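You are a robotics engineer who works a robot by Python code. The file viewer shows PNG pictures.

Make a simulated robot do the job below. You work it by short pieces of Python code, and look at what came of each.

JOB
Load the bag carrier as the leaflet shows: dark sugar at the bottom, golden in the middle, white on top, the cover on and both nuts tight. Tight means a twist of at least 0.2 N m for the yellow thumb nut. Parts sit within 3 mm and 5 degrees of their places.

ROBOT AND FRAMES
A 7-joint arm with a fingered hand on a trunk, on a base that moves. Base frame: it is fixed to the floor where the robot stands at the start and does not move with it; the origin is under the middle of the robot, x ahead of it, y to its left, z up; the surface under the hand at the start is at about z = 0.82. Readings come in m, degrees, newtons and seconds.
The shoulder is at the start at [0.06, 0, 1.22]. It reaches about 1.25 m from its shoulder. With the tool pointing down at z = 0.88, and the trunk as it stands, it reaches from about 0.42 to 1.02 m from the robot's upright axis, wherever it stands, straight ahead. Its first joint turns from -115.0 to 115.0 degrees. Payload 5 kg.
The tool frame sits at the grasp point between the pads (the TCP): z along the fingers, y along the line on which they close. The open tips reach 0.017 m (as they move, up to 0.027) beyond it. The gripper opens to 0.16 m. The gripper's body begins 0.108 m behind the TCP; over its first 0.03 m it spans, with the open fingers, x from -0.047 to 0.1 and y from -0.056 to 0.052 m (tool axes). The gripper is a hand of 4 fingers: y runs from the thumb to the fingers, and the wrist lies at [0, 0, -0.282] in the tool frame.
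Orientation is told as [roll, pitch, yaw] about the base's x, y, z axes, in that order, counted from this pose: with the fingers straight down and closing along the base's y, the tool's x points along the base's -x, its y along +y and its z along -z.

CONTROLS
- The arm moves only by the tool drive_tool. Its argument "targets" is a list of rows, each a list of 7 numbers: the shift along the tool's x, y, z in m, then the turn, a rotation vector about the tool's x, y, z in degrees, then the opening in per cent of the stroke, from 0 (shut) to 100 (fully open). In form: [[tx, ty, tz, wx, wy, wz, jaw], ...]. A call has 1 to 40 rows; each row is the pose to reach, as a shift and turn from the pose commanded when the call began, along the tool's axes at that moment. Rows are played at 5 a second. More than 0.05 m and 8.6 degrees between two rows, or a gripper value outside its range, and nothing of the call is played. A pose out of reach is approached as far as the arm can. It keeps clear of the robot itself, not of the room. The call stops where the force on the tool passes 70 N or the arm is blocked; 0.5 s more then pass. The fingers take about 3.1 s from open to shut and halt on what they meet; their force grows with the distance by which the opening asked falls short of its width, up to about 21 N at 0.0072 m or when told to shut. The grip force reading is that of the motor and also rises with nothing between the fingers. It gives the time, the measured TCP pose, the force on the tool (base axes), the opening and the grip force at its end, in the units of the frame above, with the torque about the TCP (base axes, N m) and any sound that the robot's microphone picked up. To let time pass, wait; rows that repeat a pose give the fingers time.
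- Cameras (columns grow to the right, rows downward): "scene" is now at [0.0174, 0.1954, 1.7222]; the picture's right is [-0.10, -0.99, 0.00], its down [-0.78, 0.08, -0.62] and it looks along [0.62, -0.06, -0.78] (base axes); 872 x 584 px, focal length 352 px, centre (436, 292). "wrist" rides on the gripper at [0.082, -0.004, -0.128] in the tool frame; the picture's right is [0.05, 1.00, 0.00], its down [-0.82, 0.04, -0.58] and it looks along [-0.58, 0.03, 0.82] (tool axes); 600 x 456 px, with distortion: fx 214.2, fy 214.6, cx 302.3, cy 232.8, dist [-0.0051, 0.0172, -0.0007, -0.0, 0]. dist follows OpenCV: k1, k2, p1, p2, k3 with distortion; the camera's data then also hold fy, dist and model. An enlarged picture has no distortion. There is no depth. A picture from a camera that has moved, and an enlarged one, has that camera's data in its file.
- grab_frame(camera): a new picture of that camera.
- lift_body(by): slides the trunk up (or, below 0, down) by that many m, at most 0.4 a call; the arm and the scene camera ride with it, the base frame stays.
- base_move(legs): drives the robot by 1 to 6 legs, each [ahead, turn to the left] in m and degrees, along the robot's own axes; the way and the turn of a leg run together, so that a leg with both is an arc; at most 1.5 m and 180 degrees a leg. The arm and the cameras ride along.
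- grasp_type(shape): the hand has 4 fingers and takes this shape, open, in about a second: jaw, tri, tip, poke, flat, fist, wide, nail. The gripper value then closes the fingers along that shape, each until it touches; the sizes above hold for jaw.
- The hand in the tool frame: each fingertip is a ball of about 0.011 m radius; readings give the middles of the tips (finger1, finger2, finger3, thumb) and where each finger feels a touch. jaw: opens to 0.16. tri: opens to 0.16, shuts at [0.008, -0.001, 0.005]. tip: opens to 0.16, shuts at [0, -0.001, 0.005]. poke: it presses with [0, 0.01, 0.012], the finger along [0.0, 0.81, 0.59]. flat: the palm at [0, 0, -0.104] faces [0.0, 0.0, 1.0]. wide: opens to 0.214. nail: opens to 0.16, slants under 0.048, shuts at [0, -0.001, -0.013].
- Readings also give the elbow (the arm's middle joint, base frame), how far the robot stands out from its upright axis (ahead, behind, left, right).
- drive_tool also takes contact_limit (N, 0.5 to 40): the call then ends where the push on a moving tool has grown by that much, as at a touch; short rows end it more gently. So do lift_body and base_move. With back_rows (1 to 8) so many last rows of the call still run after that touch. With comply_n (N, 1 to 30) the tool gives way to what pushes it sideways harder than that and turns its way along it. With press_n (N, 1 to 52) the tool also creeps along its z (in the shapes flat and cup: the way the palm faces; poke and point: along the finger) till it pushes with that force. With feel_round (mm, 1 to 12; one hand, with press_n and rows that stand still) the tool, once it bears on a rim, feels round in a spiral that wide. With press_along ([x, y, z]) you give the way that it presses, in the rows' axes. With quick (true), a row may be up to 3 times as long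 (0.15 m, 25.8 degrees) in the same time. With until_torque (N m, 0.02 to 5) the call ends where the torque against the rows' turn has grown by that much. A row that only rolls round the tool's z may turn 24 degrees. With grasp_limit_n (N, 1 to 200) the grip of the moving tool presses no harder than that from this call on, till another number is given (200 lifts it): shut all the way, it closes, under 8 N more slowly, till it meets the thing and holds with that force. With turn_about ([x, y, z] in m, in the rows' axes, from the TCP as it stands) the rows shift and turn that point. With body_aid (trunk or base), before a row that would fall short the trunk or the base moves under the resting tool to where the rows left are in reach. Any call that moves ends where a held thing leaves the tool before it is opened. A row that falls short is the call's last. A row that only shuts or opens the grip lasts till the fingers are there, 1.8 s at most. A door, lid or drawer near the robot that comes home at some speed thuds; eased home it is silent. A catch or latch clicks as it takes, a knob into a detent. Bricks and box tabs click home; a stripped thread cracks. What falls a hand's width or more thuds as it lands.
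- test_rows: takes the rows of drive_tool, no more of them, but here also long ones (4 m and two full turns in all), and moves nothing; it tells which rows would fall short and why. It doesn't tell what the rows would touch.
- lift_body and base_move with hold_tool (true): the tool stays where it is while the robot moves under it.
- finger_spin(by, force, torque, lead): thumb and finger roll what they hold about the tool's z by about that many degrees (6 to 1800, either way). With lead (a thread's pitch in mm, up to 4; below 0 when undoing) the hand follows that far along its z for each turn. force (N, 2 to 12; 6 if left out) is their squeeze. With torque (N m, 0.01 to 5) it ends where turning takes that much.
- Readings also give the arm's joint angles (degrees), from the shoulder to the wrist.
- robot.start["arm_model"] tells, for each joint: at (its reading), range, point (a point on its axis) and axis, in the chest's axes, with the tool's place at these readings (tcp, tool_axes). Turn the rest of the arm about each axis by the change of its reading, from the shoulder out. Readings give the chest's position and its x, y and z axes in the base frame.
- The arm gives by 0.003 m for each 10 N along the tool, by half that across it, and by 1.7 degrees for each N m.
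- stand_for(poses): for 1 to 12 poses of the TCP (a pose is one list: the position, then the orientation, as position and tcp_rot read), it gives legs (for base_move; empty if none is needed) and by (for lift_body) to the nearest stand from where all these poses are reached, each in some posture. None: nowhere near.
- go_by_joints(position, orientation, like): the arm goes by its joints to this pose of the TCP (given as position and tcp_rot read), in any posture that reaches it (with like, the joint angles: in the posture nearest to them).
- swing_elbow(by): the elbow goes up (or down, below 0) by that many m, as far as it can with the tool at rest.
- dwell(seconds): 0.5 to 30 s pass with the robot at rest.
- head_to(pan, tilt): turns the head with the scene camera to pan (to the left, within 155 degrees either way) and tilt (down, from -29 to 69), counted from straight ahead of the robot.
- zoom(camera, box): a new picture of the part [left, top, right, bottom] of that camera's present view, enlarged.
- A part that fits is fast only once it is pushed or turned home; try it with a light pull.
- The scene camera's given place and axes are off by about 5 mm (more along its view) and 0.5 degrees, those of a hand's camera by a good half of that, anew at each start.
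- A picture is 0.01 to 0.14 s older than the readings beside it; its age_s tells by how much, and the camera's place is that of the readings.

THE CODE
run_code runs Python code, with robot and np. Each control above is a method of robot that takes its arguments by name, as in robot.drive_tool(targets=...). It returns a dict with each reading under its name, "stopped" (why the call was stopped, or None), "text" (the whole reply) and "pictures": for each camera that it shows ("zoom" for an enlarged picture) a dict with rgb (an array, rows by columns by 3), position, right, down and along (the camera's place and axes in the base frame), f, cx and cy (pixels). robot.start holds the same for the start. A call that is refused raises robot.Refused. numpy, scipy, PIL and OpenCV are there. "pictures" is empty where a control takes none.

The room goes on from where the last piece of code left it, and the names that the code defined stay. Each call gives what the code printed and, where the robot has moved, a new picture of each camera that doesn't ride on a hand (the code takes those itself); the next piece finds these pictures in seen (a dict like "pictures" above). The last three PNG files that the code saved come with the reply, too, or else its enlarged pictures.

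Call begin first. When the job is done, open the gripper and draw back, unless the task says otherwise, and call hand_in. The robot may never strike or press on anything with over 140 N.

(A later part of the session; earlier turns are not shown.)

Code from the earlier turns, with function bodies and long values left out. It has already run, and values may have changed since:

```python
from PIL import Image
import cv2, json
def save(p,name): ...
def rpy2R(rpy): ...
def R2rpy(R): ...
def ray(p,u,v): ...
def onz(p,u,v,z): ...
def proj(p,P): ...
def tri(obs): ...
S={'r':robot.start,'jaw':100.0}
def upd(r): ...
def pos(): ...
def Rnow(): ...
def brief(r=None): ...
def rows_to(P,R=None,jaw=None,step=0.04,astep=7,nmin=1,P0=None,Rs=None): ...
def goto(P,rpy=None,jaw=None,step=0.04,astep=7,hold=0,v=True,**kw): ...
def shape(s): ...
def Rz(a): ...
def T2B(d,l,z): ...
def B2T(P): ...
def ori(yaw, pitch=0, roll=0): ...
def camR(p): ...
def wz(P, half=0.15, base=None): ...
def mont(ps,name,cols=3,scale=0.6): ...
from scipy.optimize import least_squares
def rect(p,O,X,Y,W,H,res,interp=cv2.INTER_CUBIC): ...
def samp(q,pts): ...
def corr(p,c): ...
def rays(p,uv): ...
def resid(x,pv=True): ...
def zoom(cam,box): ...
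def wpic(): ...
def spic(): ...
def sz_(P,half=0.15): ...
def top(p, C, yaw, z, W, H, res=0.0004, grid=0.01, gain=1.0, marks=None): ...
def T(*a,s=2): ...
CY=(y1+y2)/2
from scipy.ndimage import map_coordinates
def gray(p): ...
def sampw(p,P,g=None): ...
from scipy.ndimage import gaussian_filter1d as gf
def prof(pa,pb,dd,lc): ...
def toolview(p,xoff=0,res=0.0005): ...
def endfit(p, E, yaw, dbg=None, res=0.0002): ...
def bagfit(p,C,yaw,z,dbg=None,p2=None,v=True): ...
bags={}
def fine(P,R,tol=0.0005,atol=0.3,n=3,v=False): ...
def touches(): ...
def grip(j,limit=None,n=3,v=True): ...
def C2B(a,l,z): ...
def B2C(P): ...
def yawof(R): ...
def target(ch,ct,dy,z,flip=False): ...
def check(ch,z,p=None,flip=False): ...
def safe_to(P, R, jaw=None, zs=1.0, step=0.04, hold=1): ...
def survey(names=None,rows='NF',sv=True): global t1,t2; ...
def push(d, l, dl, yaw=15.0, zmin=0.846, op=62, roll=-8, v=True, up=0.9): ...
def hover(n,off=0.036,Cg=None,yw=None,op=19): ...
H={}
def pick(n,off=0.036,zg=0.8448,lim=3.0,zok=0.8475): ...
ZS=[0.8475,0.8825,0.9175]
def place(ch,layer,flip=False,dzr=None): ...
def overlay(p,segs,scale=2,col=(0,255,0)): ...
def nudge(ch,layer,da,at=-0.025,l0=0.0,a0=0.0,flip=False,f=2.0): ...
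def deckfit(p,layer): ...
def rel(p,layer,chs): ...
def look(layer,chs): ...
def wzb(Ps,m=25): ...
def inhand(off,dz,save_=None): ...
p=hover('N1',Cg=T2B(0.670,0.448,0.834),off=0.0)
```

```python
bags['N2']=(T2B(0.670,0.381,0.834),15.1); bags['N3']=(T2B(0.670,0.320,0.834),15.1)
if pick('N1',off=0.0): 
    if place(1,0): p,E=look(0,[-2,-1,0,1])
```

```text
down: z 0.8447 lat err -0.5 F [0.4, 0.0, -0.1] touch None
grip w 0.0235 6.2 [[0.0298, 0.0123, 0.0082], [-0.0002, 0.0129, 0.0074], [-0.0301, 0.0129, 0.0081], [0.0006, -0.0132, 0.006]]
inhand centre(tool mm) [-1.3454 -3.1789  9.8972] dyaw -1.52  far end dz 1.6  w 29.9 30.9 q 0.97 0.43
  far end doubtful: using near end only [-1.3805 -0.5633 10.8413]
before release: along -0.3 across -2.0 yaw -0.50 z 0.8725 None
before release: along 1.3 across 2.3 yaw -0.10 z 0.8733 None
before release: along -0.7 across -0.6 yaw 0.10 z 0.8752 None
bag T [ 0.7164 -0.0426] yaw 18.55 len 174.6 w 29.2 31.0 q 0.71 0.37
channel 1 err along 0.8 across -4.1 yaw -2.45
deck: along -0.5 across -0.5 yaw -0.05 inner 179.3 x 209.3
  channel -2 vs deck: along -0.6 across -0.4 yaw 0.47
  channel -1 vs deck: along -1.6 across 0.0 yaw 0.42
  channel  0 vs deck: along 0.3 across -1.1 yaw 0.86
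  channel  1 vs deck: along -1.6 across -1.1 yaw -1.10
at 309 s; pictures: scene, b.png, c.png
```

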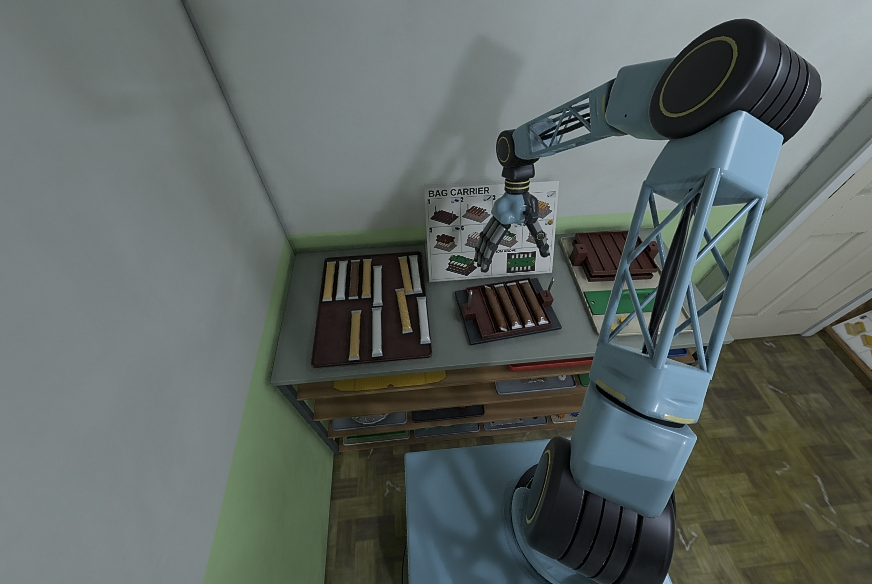

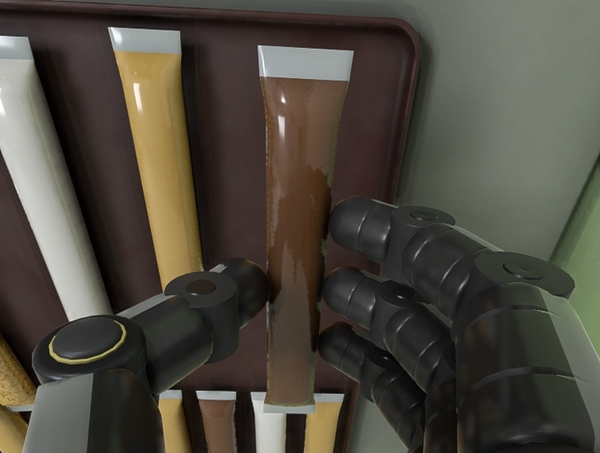

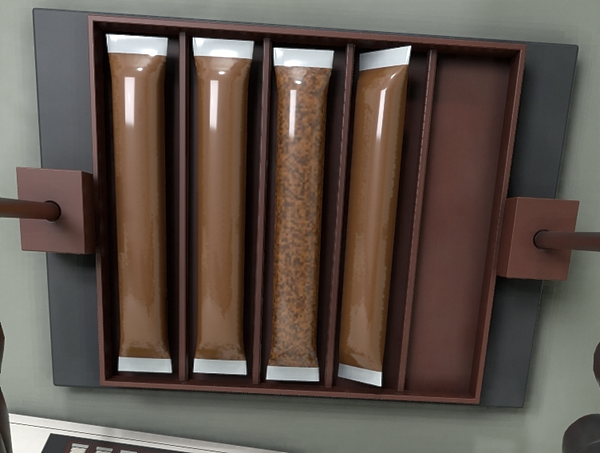

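```python
pa=wz(C2B(-0.07,0.04,0.85),0.05); pb=wz(C2B(0.07,0.04,0.85),0.05)
ps=sz_(C2B(-0.04,0.03,0.85),0.07)
mont([pa,pb],'a.png',cols=2,scale=1); save(ps,'b.png')
```

```text
at 309 s; pictures: a.png, b.png
```

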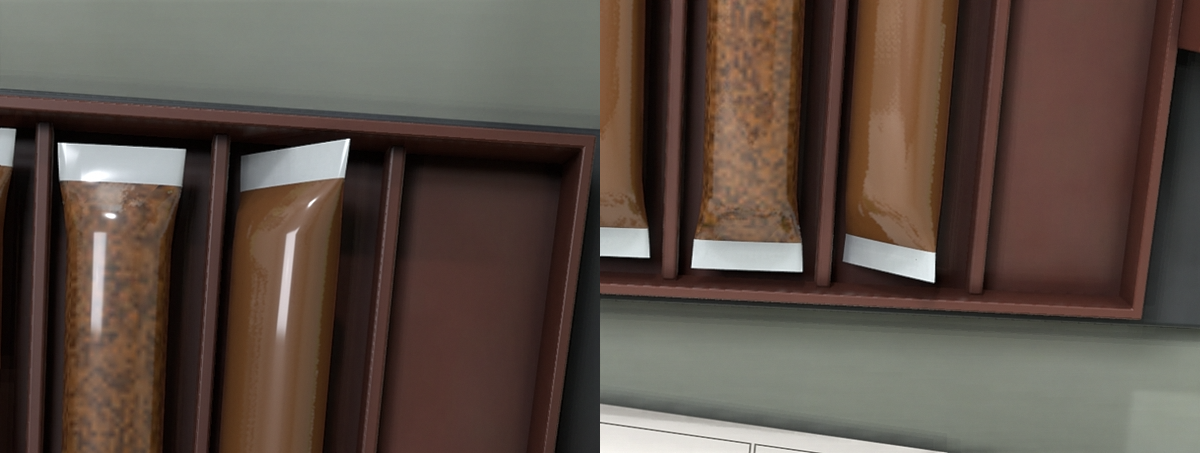

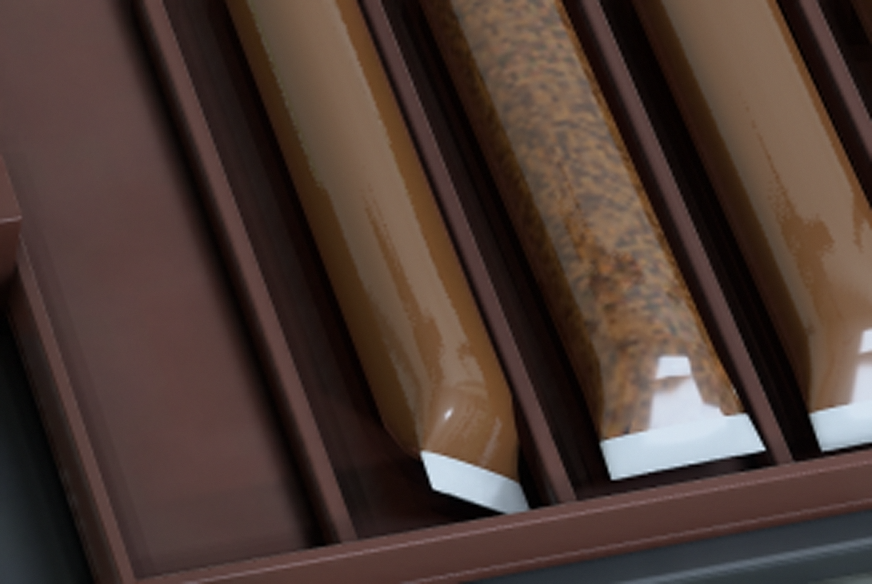

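```python
def topdrag(ch,layer,l0,dl,at=0.0,f=1.5,flip=False,roll=-12,n=4):
    zs=ZS[layer]; op=20; R=ori(CY-(180 if flip else 0),0,roll); tip=np.array([0,op*0.0016/2+0.011,0.006])
    tc=lambda a,l,z: C2B(a,ch*0.0418+l,z)-R@tip
    goto(tc(at,l0,0.99+0.03*layer),R,jaw=op,hold=3,v=False)
    while abs(S['r']['grip_width']-op*0.0016)>0.003: goto(pos(),hold=2,v=False)
    r=goto(tc(at,l0,zs+0.034),R,step=0.01,contact_limit=3,v=False)
    if r['stopped']: return
    r=upd(robot.drive_tool(targets=rows_to(tc(at,l0,zs+0.014),R,step=0.002),contact_limit=1.8))
    b=B2C(pos()+Rnow()@tip); print('ball',b-[0,ch*0.0418,0],r['wrist_force'],r.get('touch'))
    dn=Rnow().T@np.array([0,0,-1.]); dv=Rnow().T@(Rz(CY)@np.array([0,dl,0]))
    rows=[[*(dv*k/n),0,0,0,op] for k in list(range(1,n+1))+[n,n]]
    r=upd(robot.drive_tool(targets=[[float(x) for x in rw] for rw in rows],press_n=f,press_along=[float(x) for x in dn]))
    print('ball',B2C(pos()+Rnow()@tip)-[0,ch*0.0418,0],r['wrist_force'],r.get('touch'))
    save(wz(C2B(-0.06,ch*0.0418,zs),0.07),'a.png')
    goto(pos()+[0,0,0.015],step=0.004,v=False); goto([*pos()[:2],1.0],step=0.025,v=False)
topdrag(1,0,0.004,0.008)
p,E=look(0,[0,1])
```

```text
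ball [0.0006 0.004  0.8733] [-0.1, -0.3, 0.7] [[0.0336, 0.0245, 0.0185], None, None, None]
ball [0.0006 0.0124 0.8726] [-0.4, -0.4, -0.4] None
deck: along 0.3 across 0.6 yaw -0.10 inner 179.2 x 209.2
  channel  0 vs deck: along 0.3 across -1.2 yaw 0.86
  channel  1 vs deck: along -1.2 across 3.7 yaw 0.62
at 326 s; pictures: scene, a.png, c.png
```

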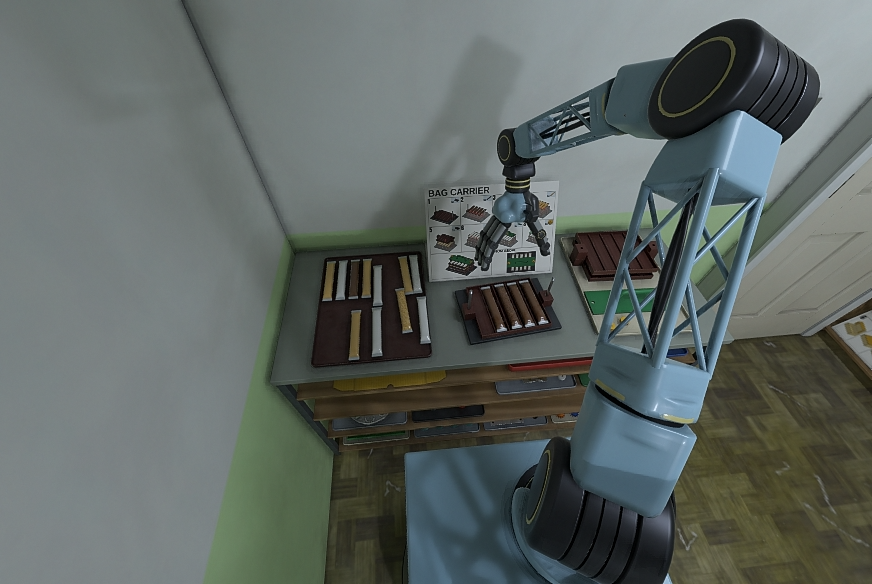

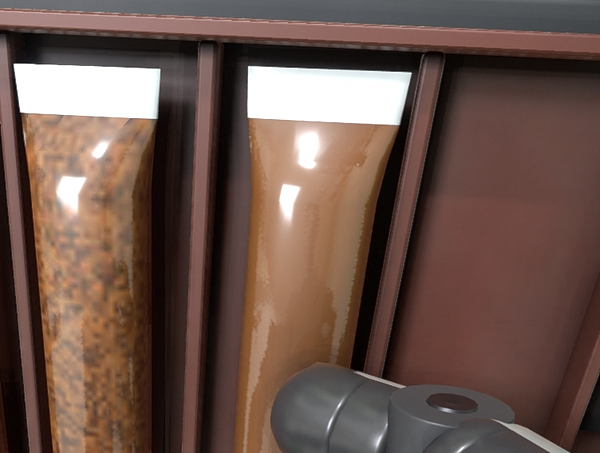

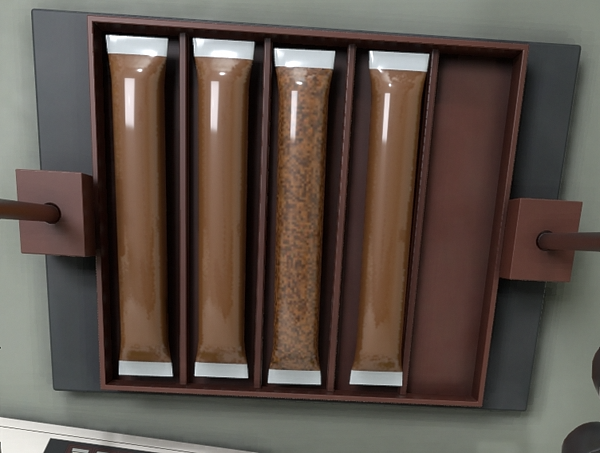

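```python
def side(ch,layer,cur,to=0.0,at=0.0,flip=False,op=62,roll=-6,fromleft=None):
    # push the bag across its channel with three fingertips at shoulder height
    zs=ZS[layer]; R=ori(CY-(180 if flip else 0),0,roll); tip=np.array([0,op*0.0016/2+0.011,0.006])
    s=1 if cur>to else -1
    tc=lambda a,l,z: C2B(a,ch*0.0418+l,z)-R@tip
    l=cur+s*0.0225; zb=zs+0.0135
    goto(tc(at,l,0.99+0.03*layer),R,jaw=op,hold=3,v=False)
    while abs(S['r']['grip_width']-op*0.0016)>0.003: goto(pos(),hold=2,v=False)
    r=goto(tc(at,l,zs+0.030),R,step=0.01,contact_limit=3,v=False)
    if r['stopped']: return
    upd(robot.dwell(seconds=0.5))
    def end():
        E=C2B((0.085 if flip else -0.085),ch*0.0418,zs); p=wz(E,0.09); P,w,q=endfit(p,E,CY+(0 if flip else 180)); return B2C(P)[1]-ch*0.0418,q,p
    e0,q,p=end(); print('end across %.1f q %.2f'%(e0*1000,q))
    r=upd(robot.drive_tool(targets=rows_to(tc(at,l,zb),R,step=0.002),contact_limit=2.0))
    print('ball',B2C(pos()+Rnow()@tip)-[0,ch*0.0418,0],r['wrist_force'],r.get('touch'))
    st=-s*(0.002+abs(cur-to)*0.7)
    for it in range(6):
        dv=Rnow().T@(Rz(CY)@np.array([0,st,0]))
        r=upd(robot.drive_tool(targets=[[float(x) for x in (*(dv*k/3),0,0,0,op)] for k in (1,2,3,3,3)]))
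        e,q,p=end(); rem=(to-cur)-(e-e0)
        print('ball',B2C(pos()+Rnow()@tip)-[0,ch*0.0418,0],r['wrist_force'],'bag moved %.1f q %.2f'%((e-e0)*1000,q))
        if -s*rem<0.0009: break
        st=-s*max(0.001,abs(rem)*0.8)
    save(p,'a.png')
    goto(pos()+[0,0,0.015],step=0.004,v=False); goto([*pos()[:2],1.0],step=0.025,v=False)
side(1,0,0.0037)
p,E=look(0,[-2,-1,0,1])
```

```text
end across 2.0 q 0.96
ball [0.0003 0.0258 0.8624] [-0.3, 0.2, 0.2] None
ball [0.0007 0.0214 0.8616] [0.7, 0.5, -0.4] bag moved -0.7 q 0.97
ball [-0.      0.0201  0.8618] [0.3, 0.8, 0.4] bag moved -2.0 q 0.97
ball [0.0019 0.0182 0.8606] [-0.1, 0.3, -0.1] bag moved -3.6 q 0.97
deck: along 1.3 across 0.6 yaw -0.07 inner 179.7 x 209.8
  channel -2 vs deck: along -0.6 across -0.7 yaw 0.46
  channel -1 vs deck: along -1.7 across -0.1 yaw 0.41
  channel  0 vs deck: along 0.3 across -1.2 yaw 0.85
  channel  1 vs deck: along -1.1 across -1.6 yaw -0.13
at 343 s; pictures: scene, a.png, c.png
```

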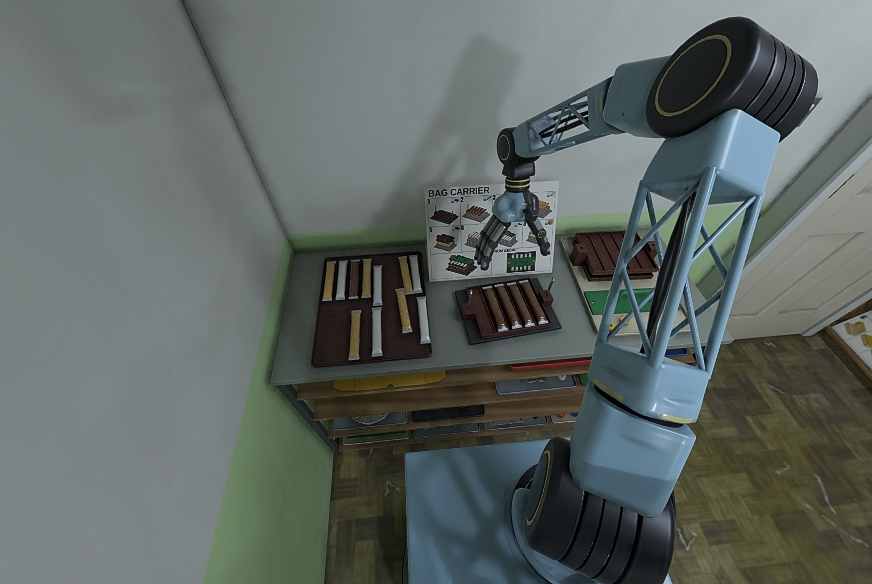

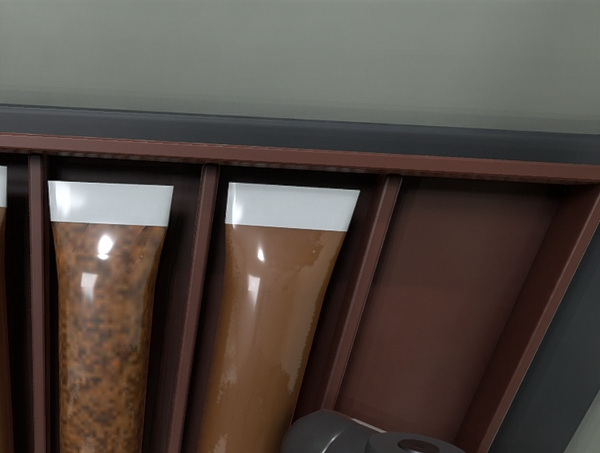

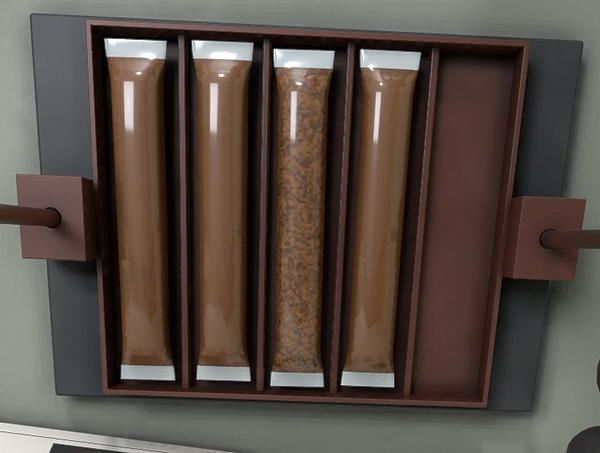

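```python
safe_to(T2B(0.80,0.30,1.0),ori(15,0,-10),jaw=45)
push(0.850,0.339,-0.033,yaw=15.1,op=45,roll=-10)
push(0.883,0.3775,-0.037,yaw=15.1,op=45,roll=-10)
push(0.883,0.4185,-0.020,yaw=15.1,op=45,roll=-10)
p=hover('F3',Cg=T2B(0.883,0.379,0.834),off=0.037); save(p,'a.png')
```

```text
ball at [0.8487 0.3388 0.8472] F [-0.7, -0.2, 0.8] touch [None, [-0.0002, 0.0407, 0.0155], [-0.0298, 0.041, 0.0153], None]
ended at [0.8493 0.3068 0.8491] F [0.1, 0.8, 1.6] None
ball at [0.8823 0.3772 0.8501] F [-1.1, 0.6, 0.3] touch [[0.0293, 0.0408, 0.0134], None, None, None]
ended at [0.8849 0.3402 0.8493] F [0.4, 0.3, 0.6] None
ball at [0.8837 0.4197 0.8476] F [-0.6, 0.0, 0.2] touch None
ended at [0.8823 0.3989 0.8472] F [-0.8, -0.1, 1.2] None
bag T [0.8802 0.378 ] yaw 13.97 len 169.5 w 29.7 29.8 q 0.97 0.96
at 374 s; pictures: scene, a.png
```

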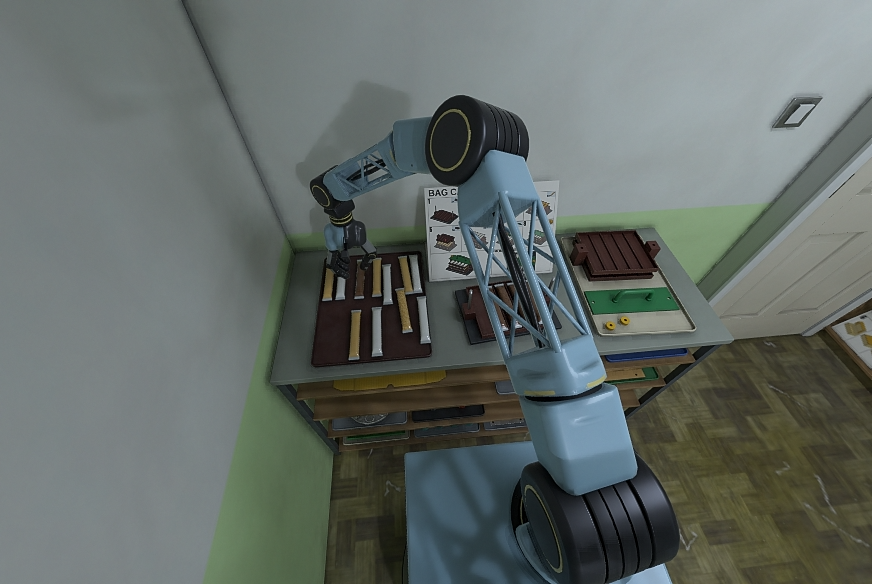

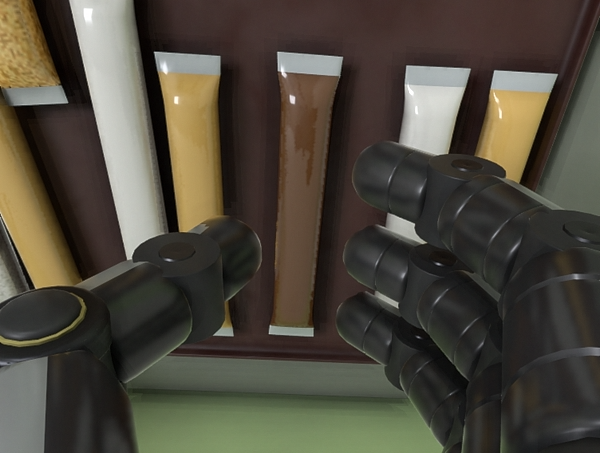

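```python
def place(ch,layer,flip=False,dzr=0.025):
    ct,dy=H['ct'].copy(),H['dy']; zs=ZS[layer]; zt=1.0
    if H['off']>0.02: ct[0]+=0.001
    zr=zs+dzr
    goto([*pos()[:2],zt],step=0.025,v=False)
    Pt,Rt=target(ch,ct,dy,zt,flip)
    if flip:
        Pm=C2B(-0.01,0.10,zt); goto(Pm,step=0.03,v=False)
        goto(Pm,ori(-70),astep=8,v=False); goto(Pt,Rt,astep=8,step=0.03,hold=2,v=False); print(S['r']['joint angles'])
    else: goto(Pt,Rt,step=0.03,hold=1,v=False)
    if S['r']['grip_width']<0.015: print('LOST'); return False
    Pt[2]=zr+0.02; r=goto(Pt,Rt,step=0.01,contact_limit=4,v=False)
    if r['stopped']: return False
    Pt[2]=zr+0.008; goto(Pt,Rt,step=0.004,hold=2,v=False)
    Pt[2]=zr; r=upd(robot.drive_tool(targets=rows_to(Pt,Rt,step=0.003),contact_limit=2.5)); st=r['stopped']
    r=upd(robot.dwell(seconds=0.5))
    for i in range(4):
        e=B2C(pos()+Rnow()@ct); ey=(yawof(Rnow())+dy-CY+90)%180-90
        print('before release: along %.1f across %.1f yaw %.2f z %.4f'%(e[0]*1000,(e[1]-ch*0.0418)*1000,ey,pos()[2]),st)
        if st or i==3 or (abs(e[0])<0.001 and abs(e[1]-ch*0.0418)<0.001 and abs(ey)<0.7 and abs(pos()[2]-zr)<0.0013): break
        goto(pos()+0.6*(Pt-pos()),Rt,hold=2,v=False)
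    if st: brief(r)
    if st and pos()[2]>zr+0.003: return False
    grip(18.5,n=3,v=False)
    goto(pos()+[0,0,0.02],step=0.005,contact_limit=4,v=False)
    r=goto([*pos()[:2],zt],step=0.025,hold=1,v=False)
    if flip:
        Pm=C2B(-0.01,0.08,zt+0.02); goto(Pm,ori(-70),astep=8,v=False); goto(C2B(0,0.03,zt+0.03),ori(CY),astep=8,v=False)
    return True
if pick('F3',off=0.037): 
    if place(2,0,flip=True): p,E=look(0,[-2,-1,0,1,2])
```

```text
down: z 0.8449 lat err -0.2 F [-0.5, -0.5, 0.1] touch None
grip w 0.0226 5.8 [[0.0298, 0.0136, 0.0074], [-0.0002, 0.0126, 0.0078], [-0.0301, 0.0129, 0.0078], [-0.0002, -0.0131, 0.0058]]
inhand centre(tool mm) [-38.6504  -0.2194  11.1452] dyaw -0.18  far end dz -0.4  w 29.8 29.6 q 0.96 0.83
[-6.6, 31.6, -7.8, 112.0, 7.3, 37.0, 77.2]
before release: along -1.3 across 0.1 yaw -0.19 z 0.8724 None
before release: along 0.0 across 1.7 yaw -0.09 z 0.8711 None
before release: along -0.6 across -0.8 yaw 0.11 z 0.8725 None
deck: along -1.6 across -0.3 yaw -0.15 inner 179.4 x 209.5
  channel -2 vs deck: along -0.6 across -0.5 yaw 0.49
  channel -1 vs deck: along -1.7 across -0.0 yaw 0.42
  channel  0 vs deck: along 0.3 across -1.1 yaw 0.87
  channel  1 vs deck: along -1.2 across -1.7 yaw -0.17
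  channel  2 vs deck: along 2.3 across -0.0 yaw 0.39
at 414 s; pictures: scene, b.png, c.png
```

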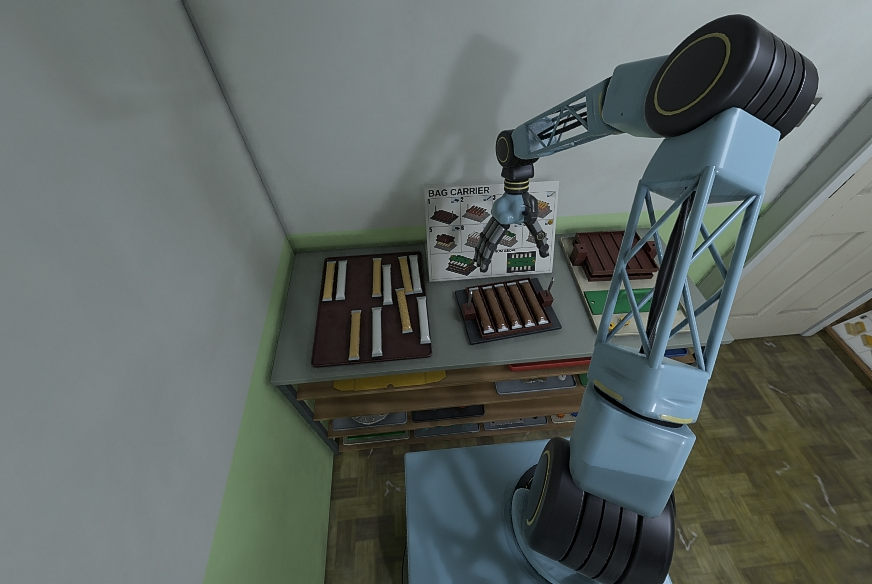

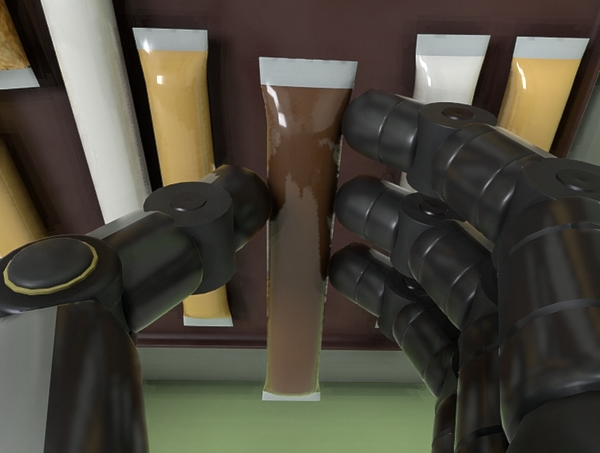

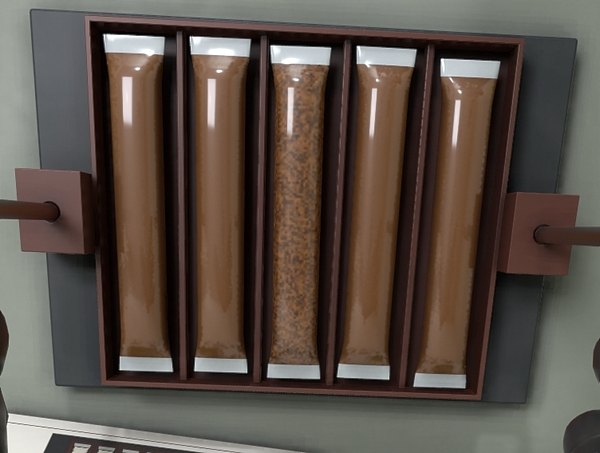

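```python
def turn_to_flip(layer=0):
    z=1.03; goto(C2B(0,0.03,z),ori(-70),astep=8,jaw=20,v=False); goto(C2B(0,0.05,z),ori(CY-180),astep=8,v=False)
def turn_back():
    z=1.03; goto(C2B(0,0.05,z),ori(-70),astep=8,v=False); goto(C2B(0,0.03,z),ori(CY),astep=8,v=False)
turn_to_flip()
nudge(2,0,-0.0028,at=0.034,a0=0.0023,flip=True)
turn_back()
p,E=look(0,[-2,-1,0,1,2])
```

```text
end0 85.5 q 0.94
hand [-3.8064  1.692   1.3   ] [-0.2, -0.3, 2.1] bag moved -0.5 q 0.95
hand [-4.4945  0.4126  1.4858] [-0.7, 0.3, 3.0] bag moved -2.5 q 0.96
deck: along 0.9 across -1.0 yaw -0.02 inner 178.7 x 208.6
  channel -2 vs deck: along -0.6 across -0.2 yaw 0.46
  channel -1 vs deck: along -1.6 across 0.2 yaw 0.40
  channel  0 vs deck: along 0.3 across -1.1 yaw 0.85
  channel  1 vs deck: along -1.2 across -1.8 yaw -0.15
  channel  2 vs deck: along 1.2 across -0.4 yaw 0.54
at 443 s; pictures: scene, b.png, c.png
```

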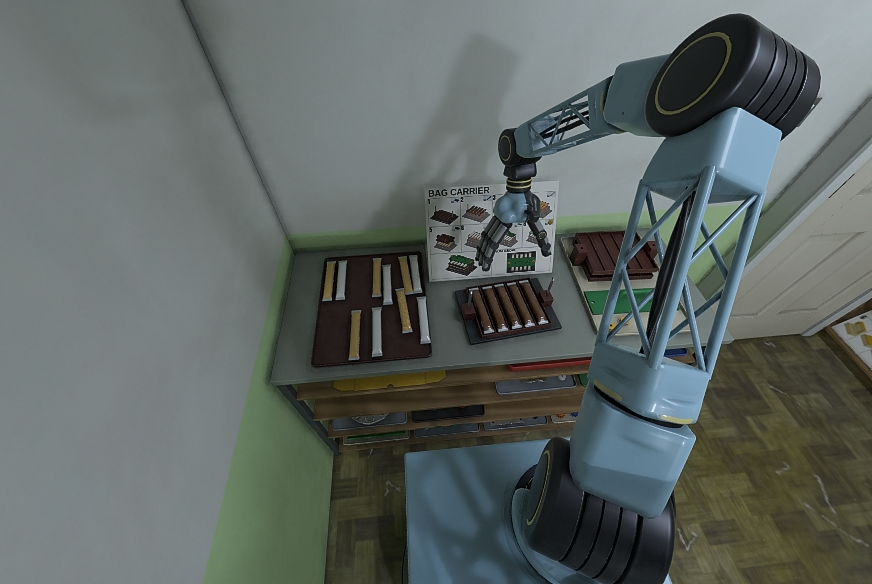

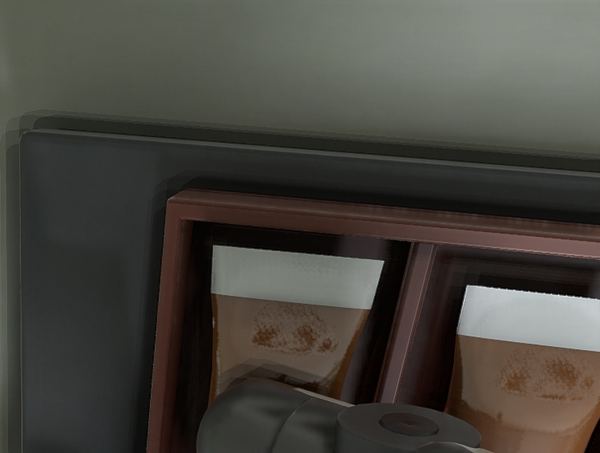

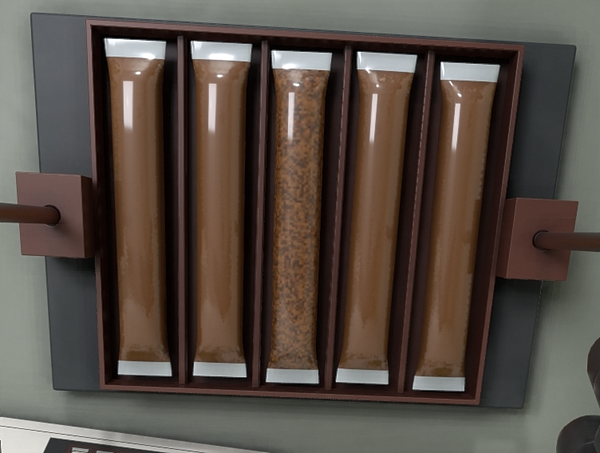

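```python
s=spic(); Dk=onz(s,612,255,0.87); print(B2T(Dk))
dv=[]
for d,l,z,yw,pt in [(0.78,-0.40,1.10,14.4,0),(0.80,-0.56,1.10,14.4,0),(0.90,-0.48,1.09,14.4,18)]:
    safe_to(T2B(d,l,z),ori(yw,pt),jaw=100,hold=3); brief()
    dv.append(wz(Dk,0.21))
for i,n in enumerate('abc'):
    Image.fromarray(cv2.resize(dv[i]['rgb'],None,fx=2,fy=2,interpolation=cv2.INTER_CUBIC)).save(n+'.png')
```

```text
[ 0.8804 -0.4701  0.87  ]
t 445.2 pos [0.8553, -0.1918, 1.0967] rot [-0.3, 0.1, 14.5] F [-0.1, -0.3, 0.3] T [-0.01, -0.01, 0.01] w 0.1599 ff 0.1 stop None
    {'mean force': [0.07, -0.69, 0.0], "joints allow a turn about the tool's z of": [330.0, -90.0]}
t 446.9 pos [0.9143, -0.3428, 1.0995] rot [0.1, 0.0, 14.1] F [-0.2, 1.1, -1.5] T [0.01, 0.01, 0.01] w 0.1599 ff 0.0 stop None
    {'mean force': [0.06, -0.61, -0.1], "joints allow a turn about the tool's z of": [320.0, -60.0]}
t 448.8 pos [0.9788, -0.2605, 1.0954] rot [-0.1, 14.8, 14.3] F [0.2, 0.0, -0.3] T [-0.02, 0.03, -0.01] w 0.1599 ff 0.1 stop None
    {'out of reach, approached as far as the arm can': 'row 4 (row 4: the arm is stretched; short by 0.021 m and 3.0 degrees)', "joints allow a turn about the tool's z of": [290.0, -50.0]}
at 449 s; pictures: scene, a.png, b.png, c.png
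```

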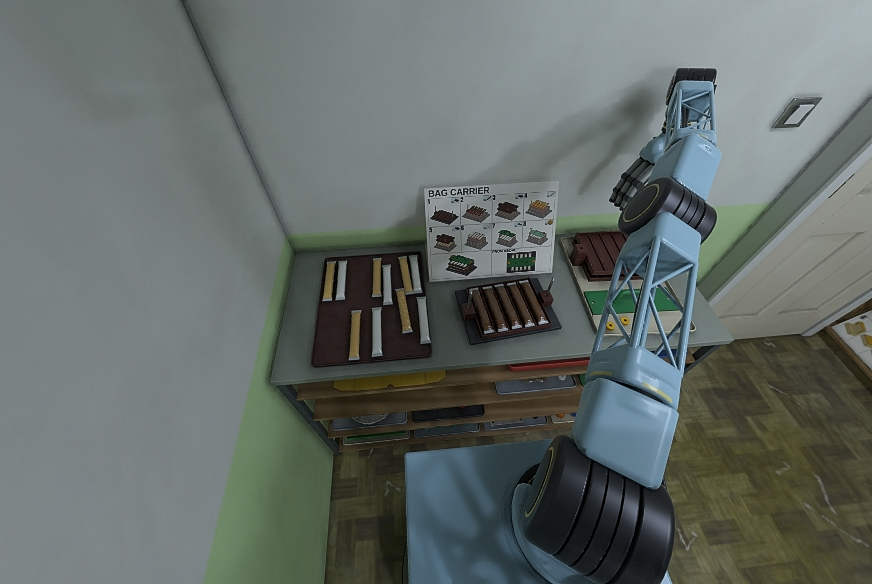

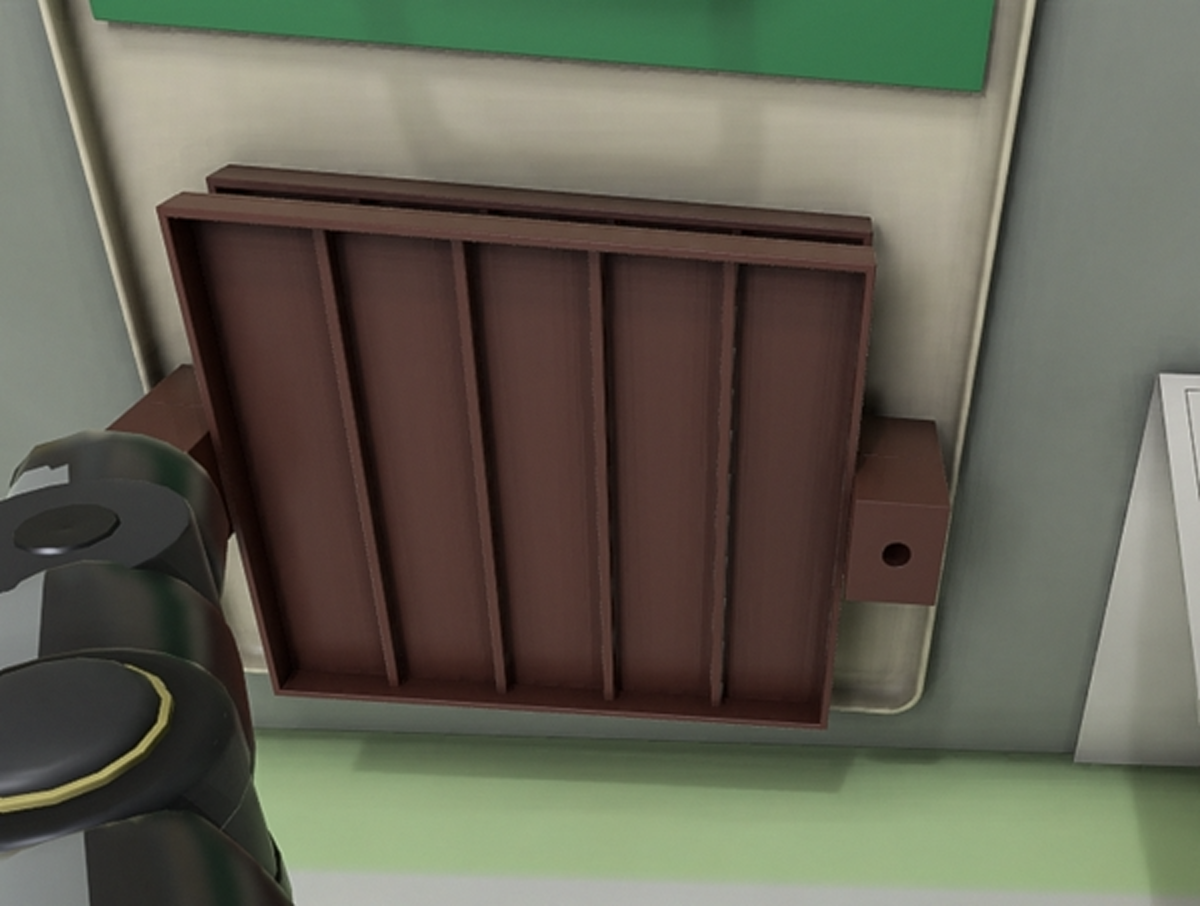

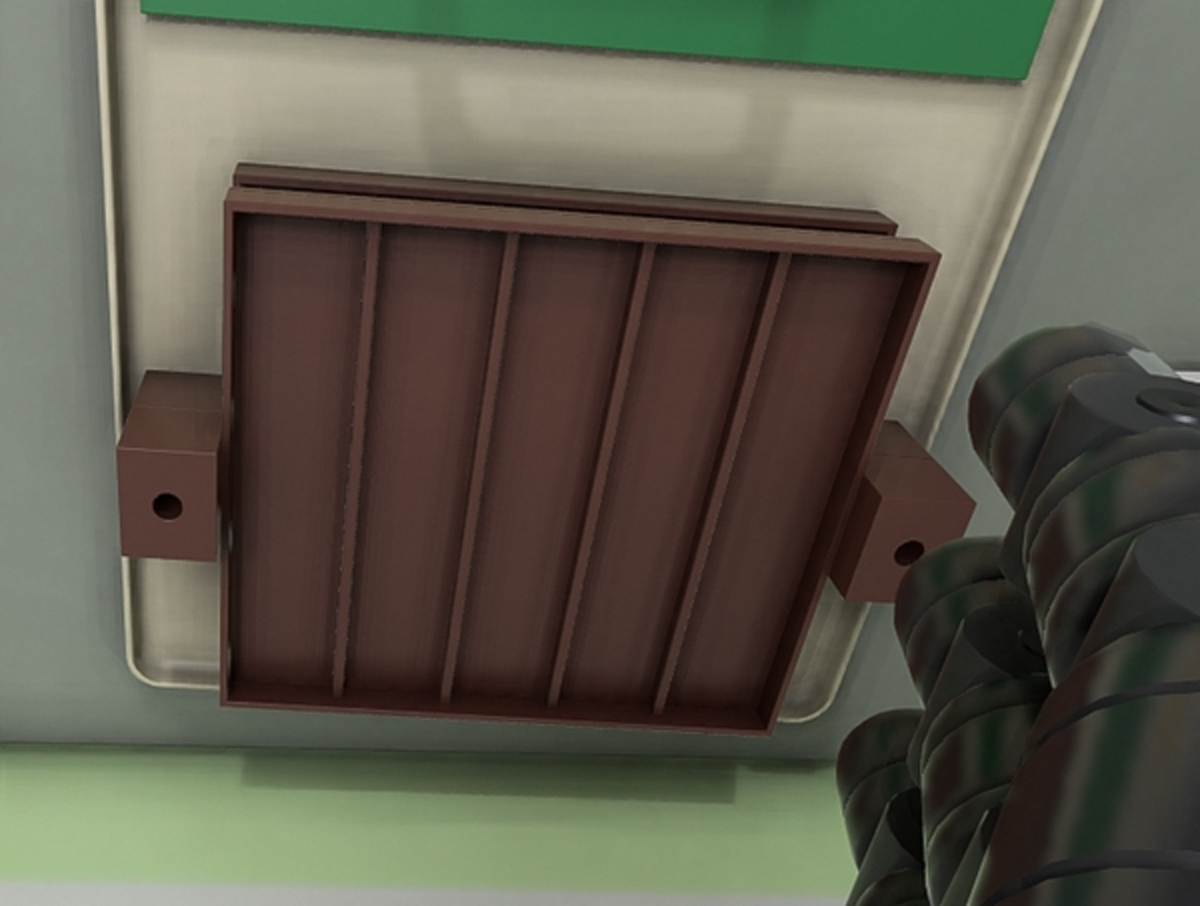

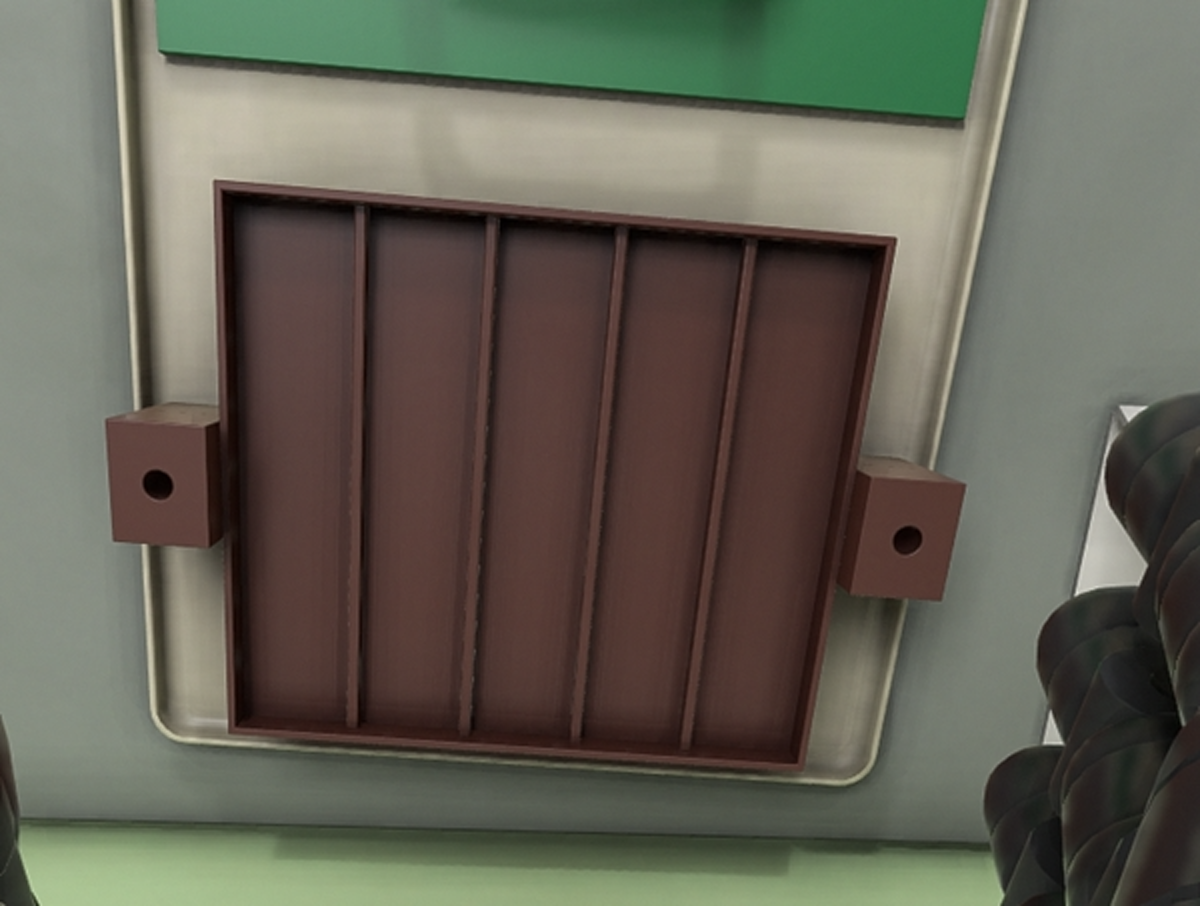

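```python
goto(T2B(0.74,-0.44,1.08),ori(14.4,5),hold=3)
a,b,c=dv
pd=dict(wFR=T((a,157,207),(b,225,202),(c,215,181)),wFL=T((a,875,266),(b,941,256),(c,896,239)),wBL=T((a,827,728),(b,772,735),(c,804,770)),wBR=T((a,275,695),(b,220,705),(c,229,733)),
 hL=T((a,896,554),(b,908,552),(c,907,540)),hR=T((b,167,506),(c,158,484)),bLFo=T((a,949,507),(b,975,504),(c,965,484)),bLBo=T((a,934,604),(c,942,600)),
 lowFR=T((a,207,178),(b,234,176)),botFR=T((a,184,193),(b,232,187)),bLbot=T((a,935,421),(b,897,421)),d1=T((a,394,686),(b,338,696),(c,352,726)))
DC=np.mean([pd[k][0] for k in ('wFR','wBR','wBL','wFL')],0)
v=pd['hL'][0]-pd['hR'][0]; DY=np.degrees(np.arctan2(v[1],v[0]))-90
v=pd['wBL'][0]+pd['wBR'][0]-pd['wFR'][0]-pd['wFL'][0]; print(DC,B2T(DC),DY,np.degrees(np.arctan2(v[1],v[0])))
for k,(P,e) in pd.items(): print(k,P,(Rz(-DY)@(P-DC))[:2]*1000,e)
h=onz(c,(907+.5)/2-.5+7.5,(540+.5)/2-.5,pd['hL'][0][2])-onz(c,(907+.5)/2-.5-7.5,(540+.5)/2-.5,pd['hL'][0][2]); print('hole dia',np.linalg.norm(h))
cvw=wz(T2B(0.68,-0.46,0.84),0.2); save(cvw,'a.png')
```

```text
t 451.4 pos [0.8246, -0.2429, 1.0784] rot [0.3, 5.0, 14.4] F [-0.2, 0.2, -0.6] T [0.01, 0.01, 0.0] w 0.1599 ff 0.2 stop None
    {'mean force': [-0.45, 0.53, -0.06], "joints allow a turn about the tool's z of": [330.0, -80.0]}
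[ 0.9917 -0.2517  0.8762] [ 0.898  -0.4905  0.8762] 12.583227118629821 12.79880287276558
wFR [ 0.9258 -0.3763  0.876 ] [ -91.4581 -107.2028] [0.0002, 0.0002, 0.0002]
wFL [ 0.8788 -0.1678  0.8765] [-91.8845 106.513 ] [0.0003, 0.0004, 0.0006]
wBL [ 1.0573 -0.127   0.8763] [ 91.1659 107.4837] [0.0003, 0.0004, 0.0006]
wBR [ 1.1049 -0.3359  0.8762] [  92.1768 -106.7938] [0.0005, 0.0001, 0.0004]
hL [ 0.9647 -0.1316  0.8917] [ -0.1725 123.1204] [0.0004, 0.0002, 0.0005]
hR [ 1.0184 -0.3722  0.8932] [  -0.1725 -123.3548] [0.0, 0.0]
bLFo [ 0.9423 -0.1211  0.8924] [-19.8042 138.2409] [0.0005, 0.0005, 0.0006]
bLBo [ 0.9802 -0.1119  0.8912] [ 19.196  139.0057] [0.0003, 0.0003]
lowFR [ 0.9261 -0.3763  0.8415] [ -91.1233 -107.2616] [0.0002, 0.0002]
botFR [ 0.9255 -0.3756  0.8597] [ -91.6285 -106.4214] [0.0002, 0.0002]
bLbot [ 0.9425 -0.1199  0.8246] [-19.2709 139.4105] [0.0001, 0.0001]
d1 [ 1.091  -0.2933  0.8717] [ 87.7972 -62.1996] [0.0004, 0.0002, 0.0006]
hole dia 0.010011476450281998
at 451 s; pictures: scene, a.png
```

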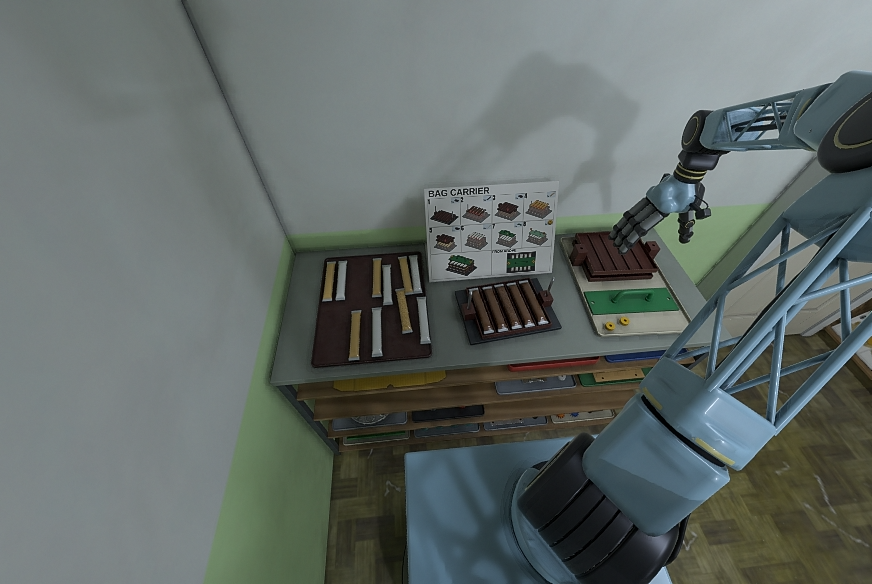

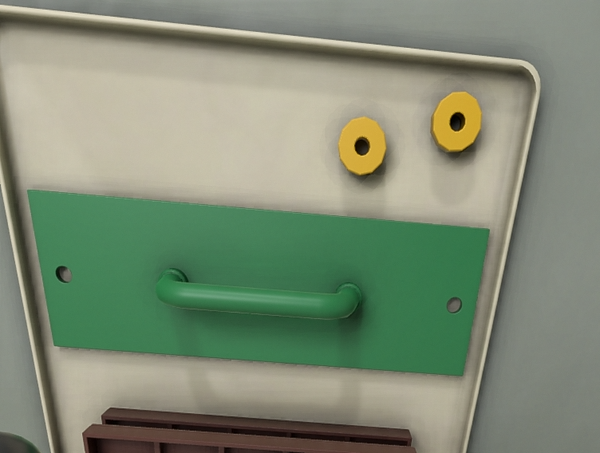

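```python
def plane_of(p,uv1,uv2,s=2):
    o,d1=ray(p,(uv1[0]+.5)/s-.5,(uv1[1]+.5)/s-.5); o,d2=ray(p,(uv2[0]+.5)/s-.5,(uv2[1]+.5)/s-.5); n=np.cross(d1,d2); return o,n/np.linalg.norm(n)
a,b,c=dv
for p_,uv in ((c,(20,821)),(c,(980,843)),(b,(0,742)),(b,(830,762)),(a,(260,731)),(a,(1070,755))):
    print('table/wall line',B2T(onz(p_,(uv[0]+.5)/2-.5,(uv[1]+.5)/2-.5,0.82)))
for o in (((b,160,685),(c,180,742)),((a,895,712),(b,805,722),(c,840,785))): print('rim',B2T(T(*o)[0]),T(*o)[1])
goto(T2B(0.62,0.0,1.12),ori(14.4,0),v=False)
goto(T2B(0.60,0.22,1.12),ori(14.4,40,0),hold=2,v=False)
r=shape('wide'); print(r['grip_width'],r['fingertips'])
ims=[]
for j in (90,86):
    r=grip(j,n=4,v=False); print(j,r['grip_width'],r['fingertips'])
    ims.append(toolview(sz_(pos()-Rnow()[:,2]*0.06,0.19)))
mont(ims,'a.png',cols=2,scale=1)
```

```text
table/wall line [ 1.0545 -0.7091  0.82  ]
table/wall line [ 1.048  -0.2864  0.82  ]
table/wall line [ 1.0536 -0.7056  0.82  ]
table/wall line [ 1.0508 -0.3269  0.82  ]
table/wall line [ 1.0546 -0.6426  0.82  ]
table/wall line [ 1.0495 -0.2693  0.82  ]
rim [ 1.0053 -0.6295  0.8399] [0.0011, 0.0011]
rim [ 1.0151 -0.3557  0.8368] [0.001, 0.002, 0.0028]
0.2118 [[0.0304, 0.1161, -0.011], [0.0001, 0.1169, -0.0097], [-0.0298, 0.1169, -0.0104], [-0.0001, -0.1179, -0.014]]
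90 0.1886 [[0.0297, 0.1073, -0.0044], [0.0002, 0.106, -0.0038], [-0.0305, 0.1069, -0.0042], [0.0, -0.1089, -0.0058]]
86 0.1836 [[0.0306, 0.1027, -0.0008], [0.0, 0.1038, -0.0005], [-0.0309, 0.1016, -0.0008], [-0.0005, -0.1048, -0.0033]]
at 460 s; pictures: scene, a.png
```

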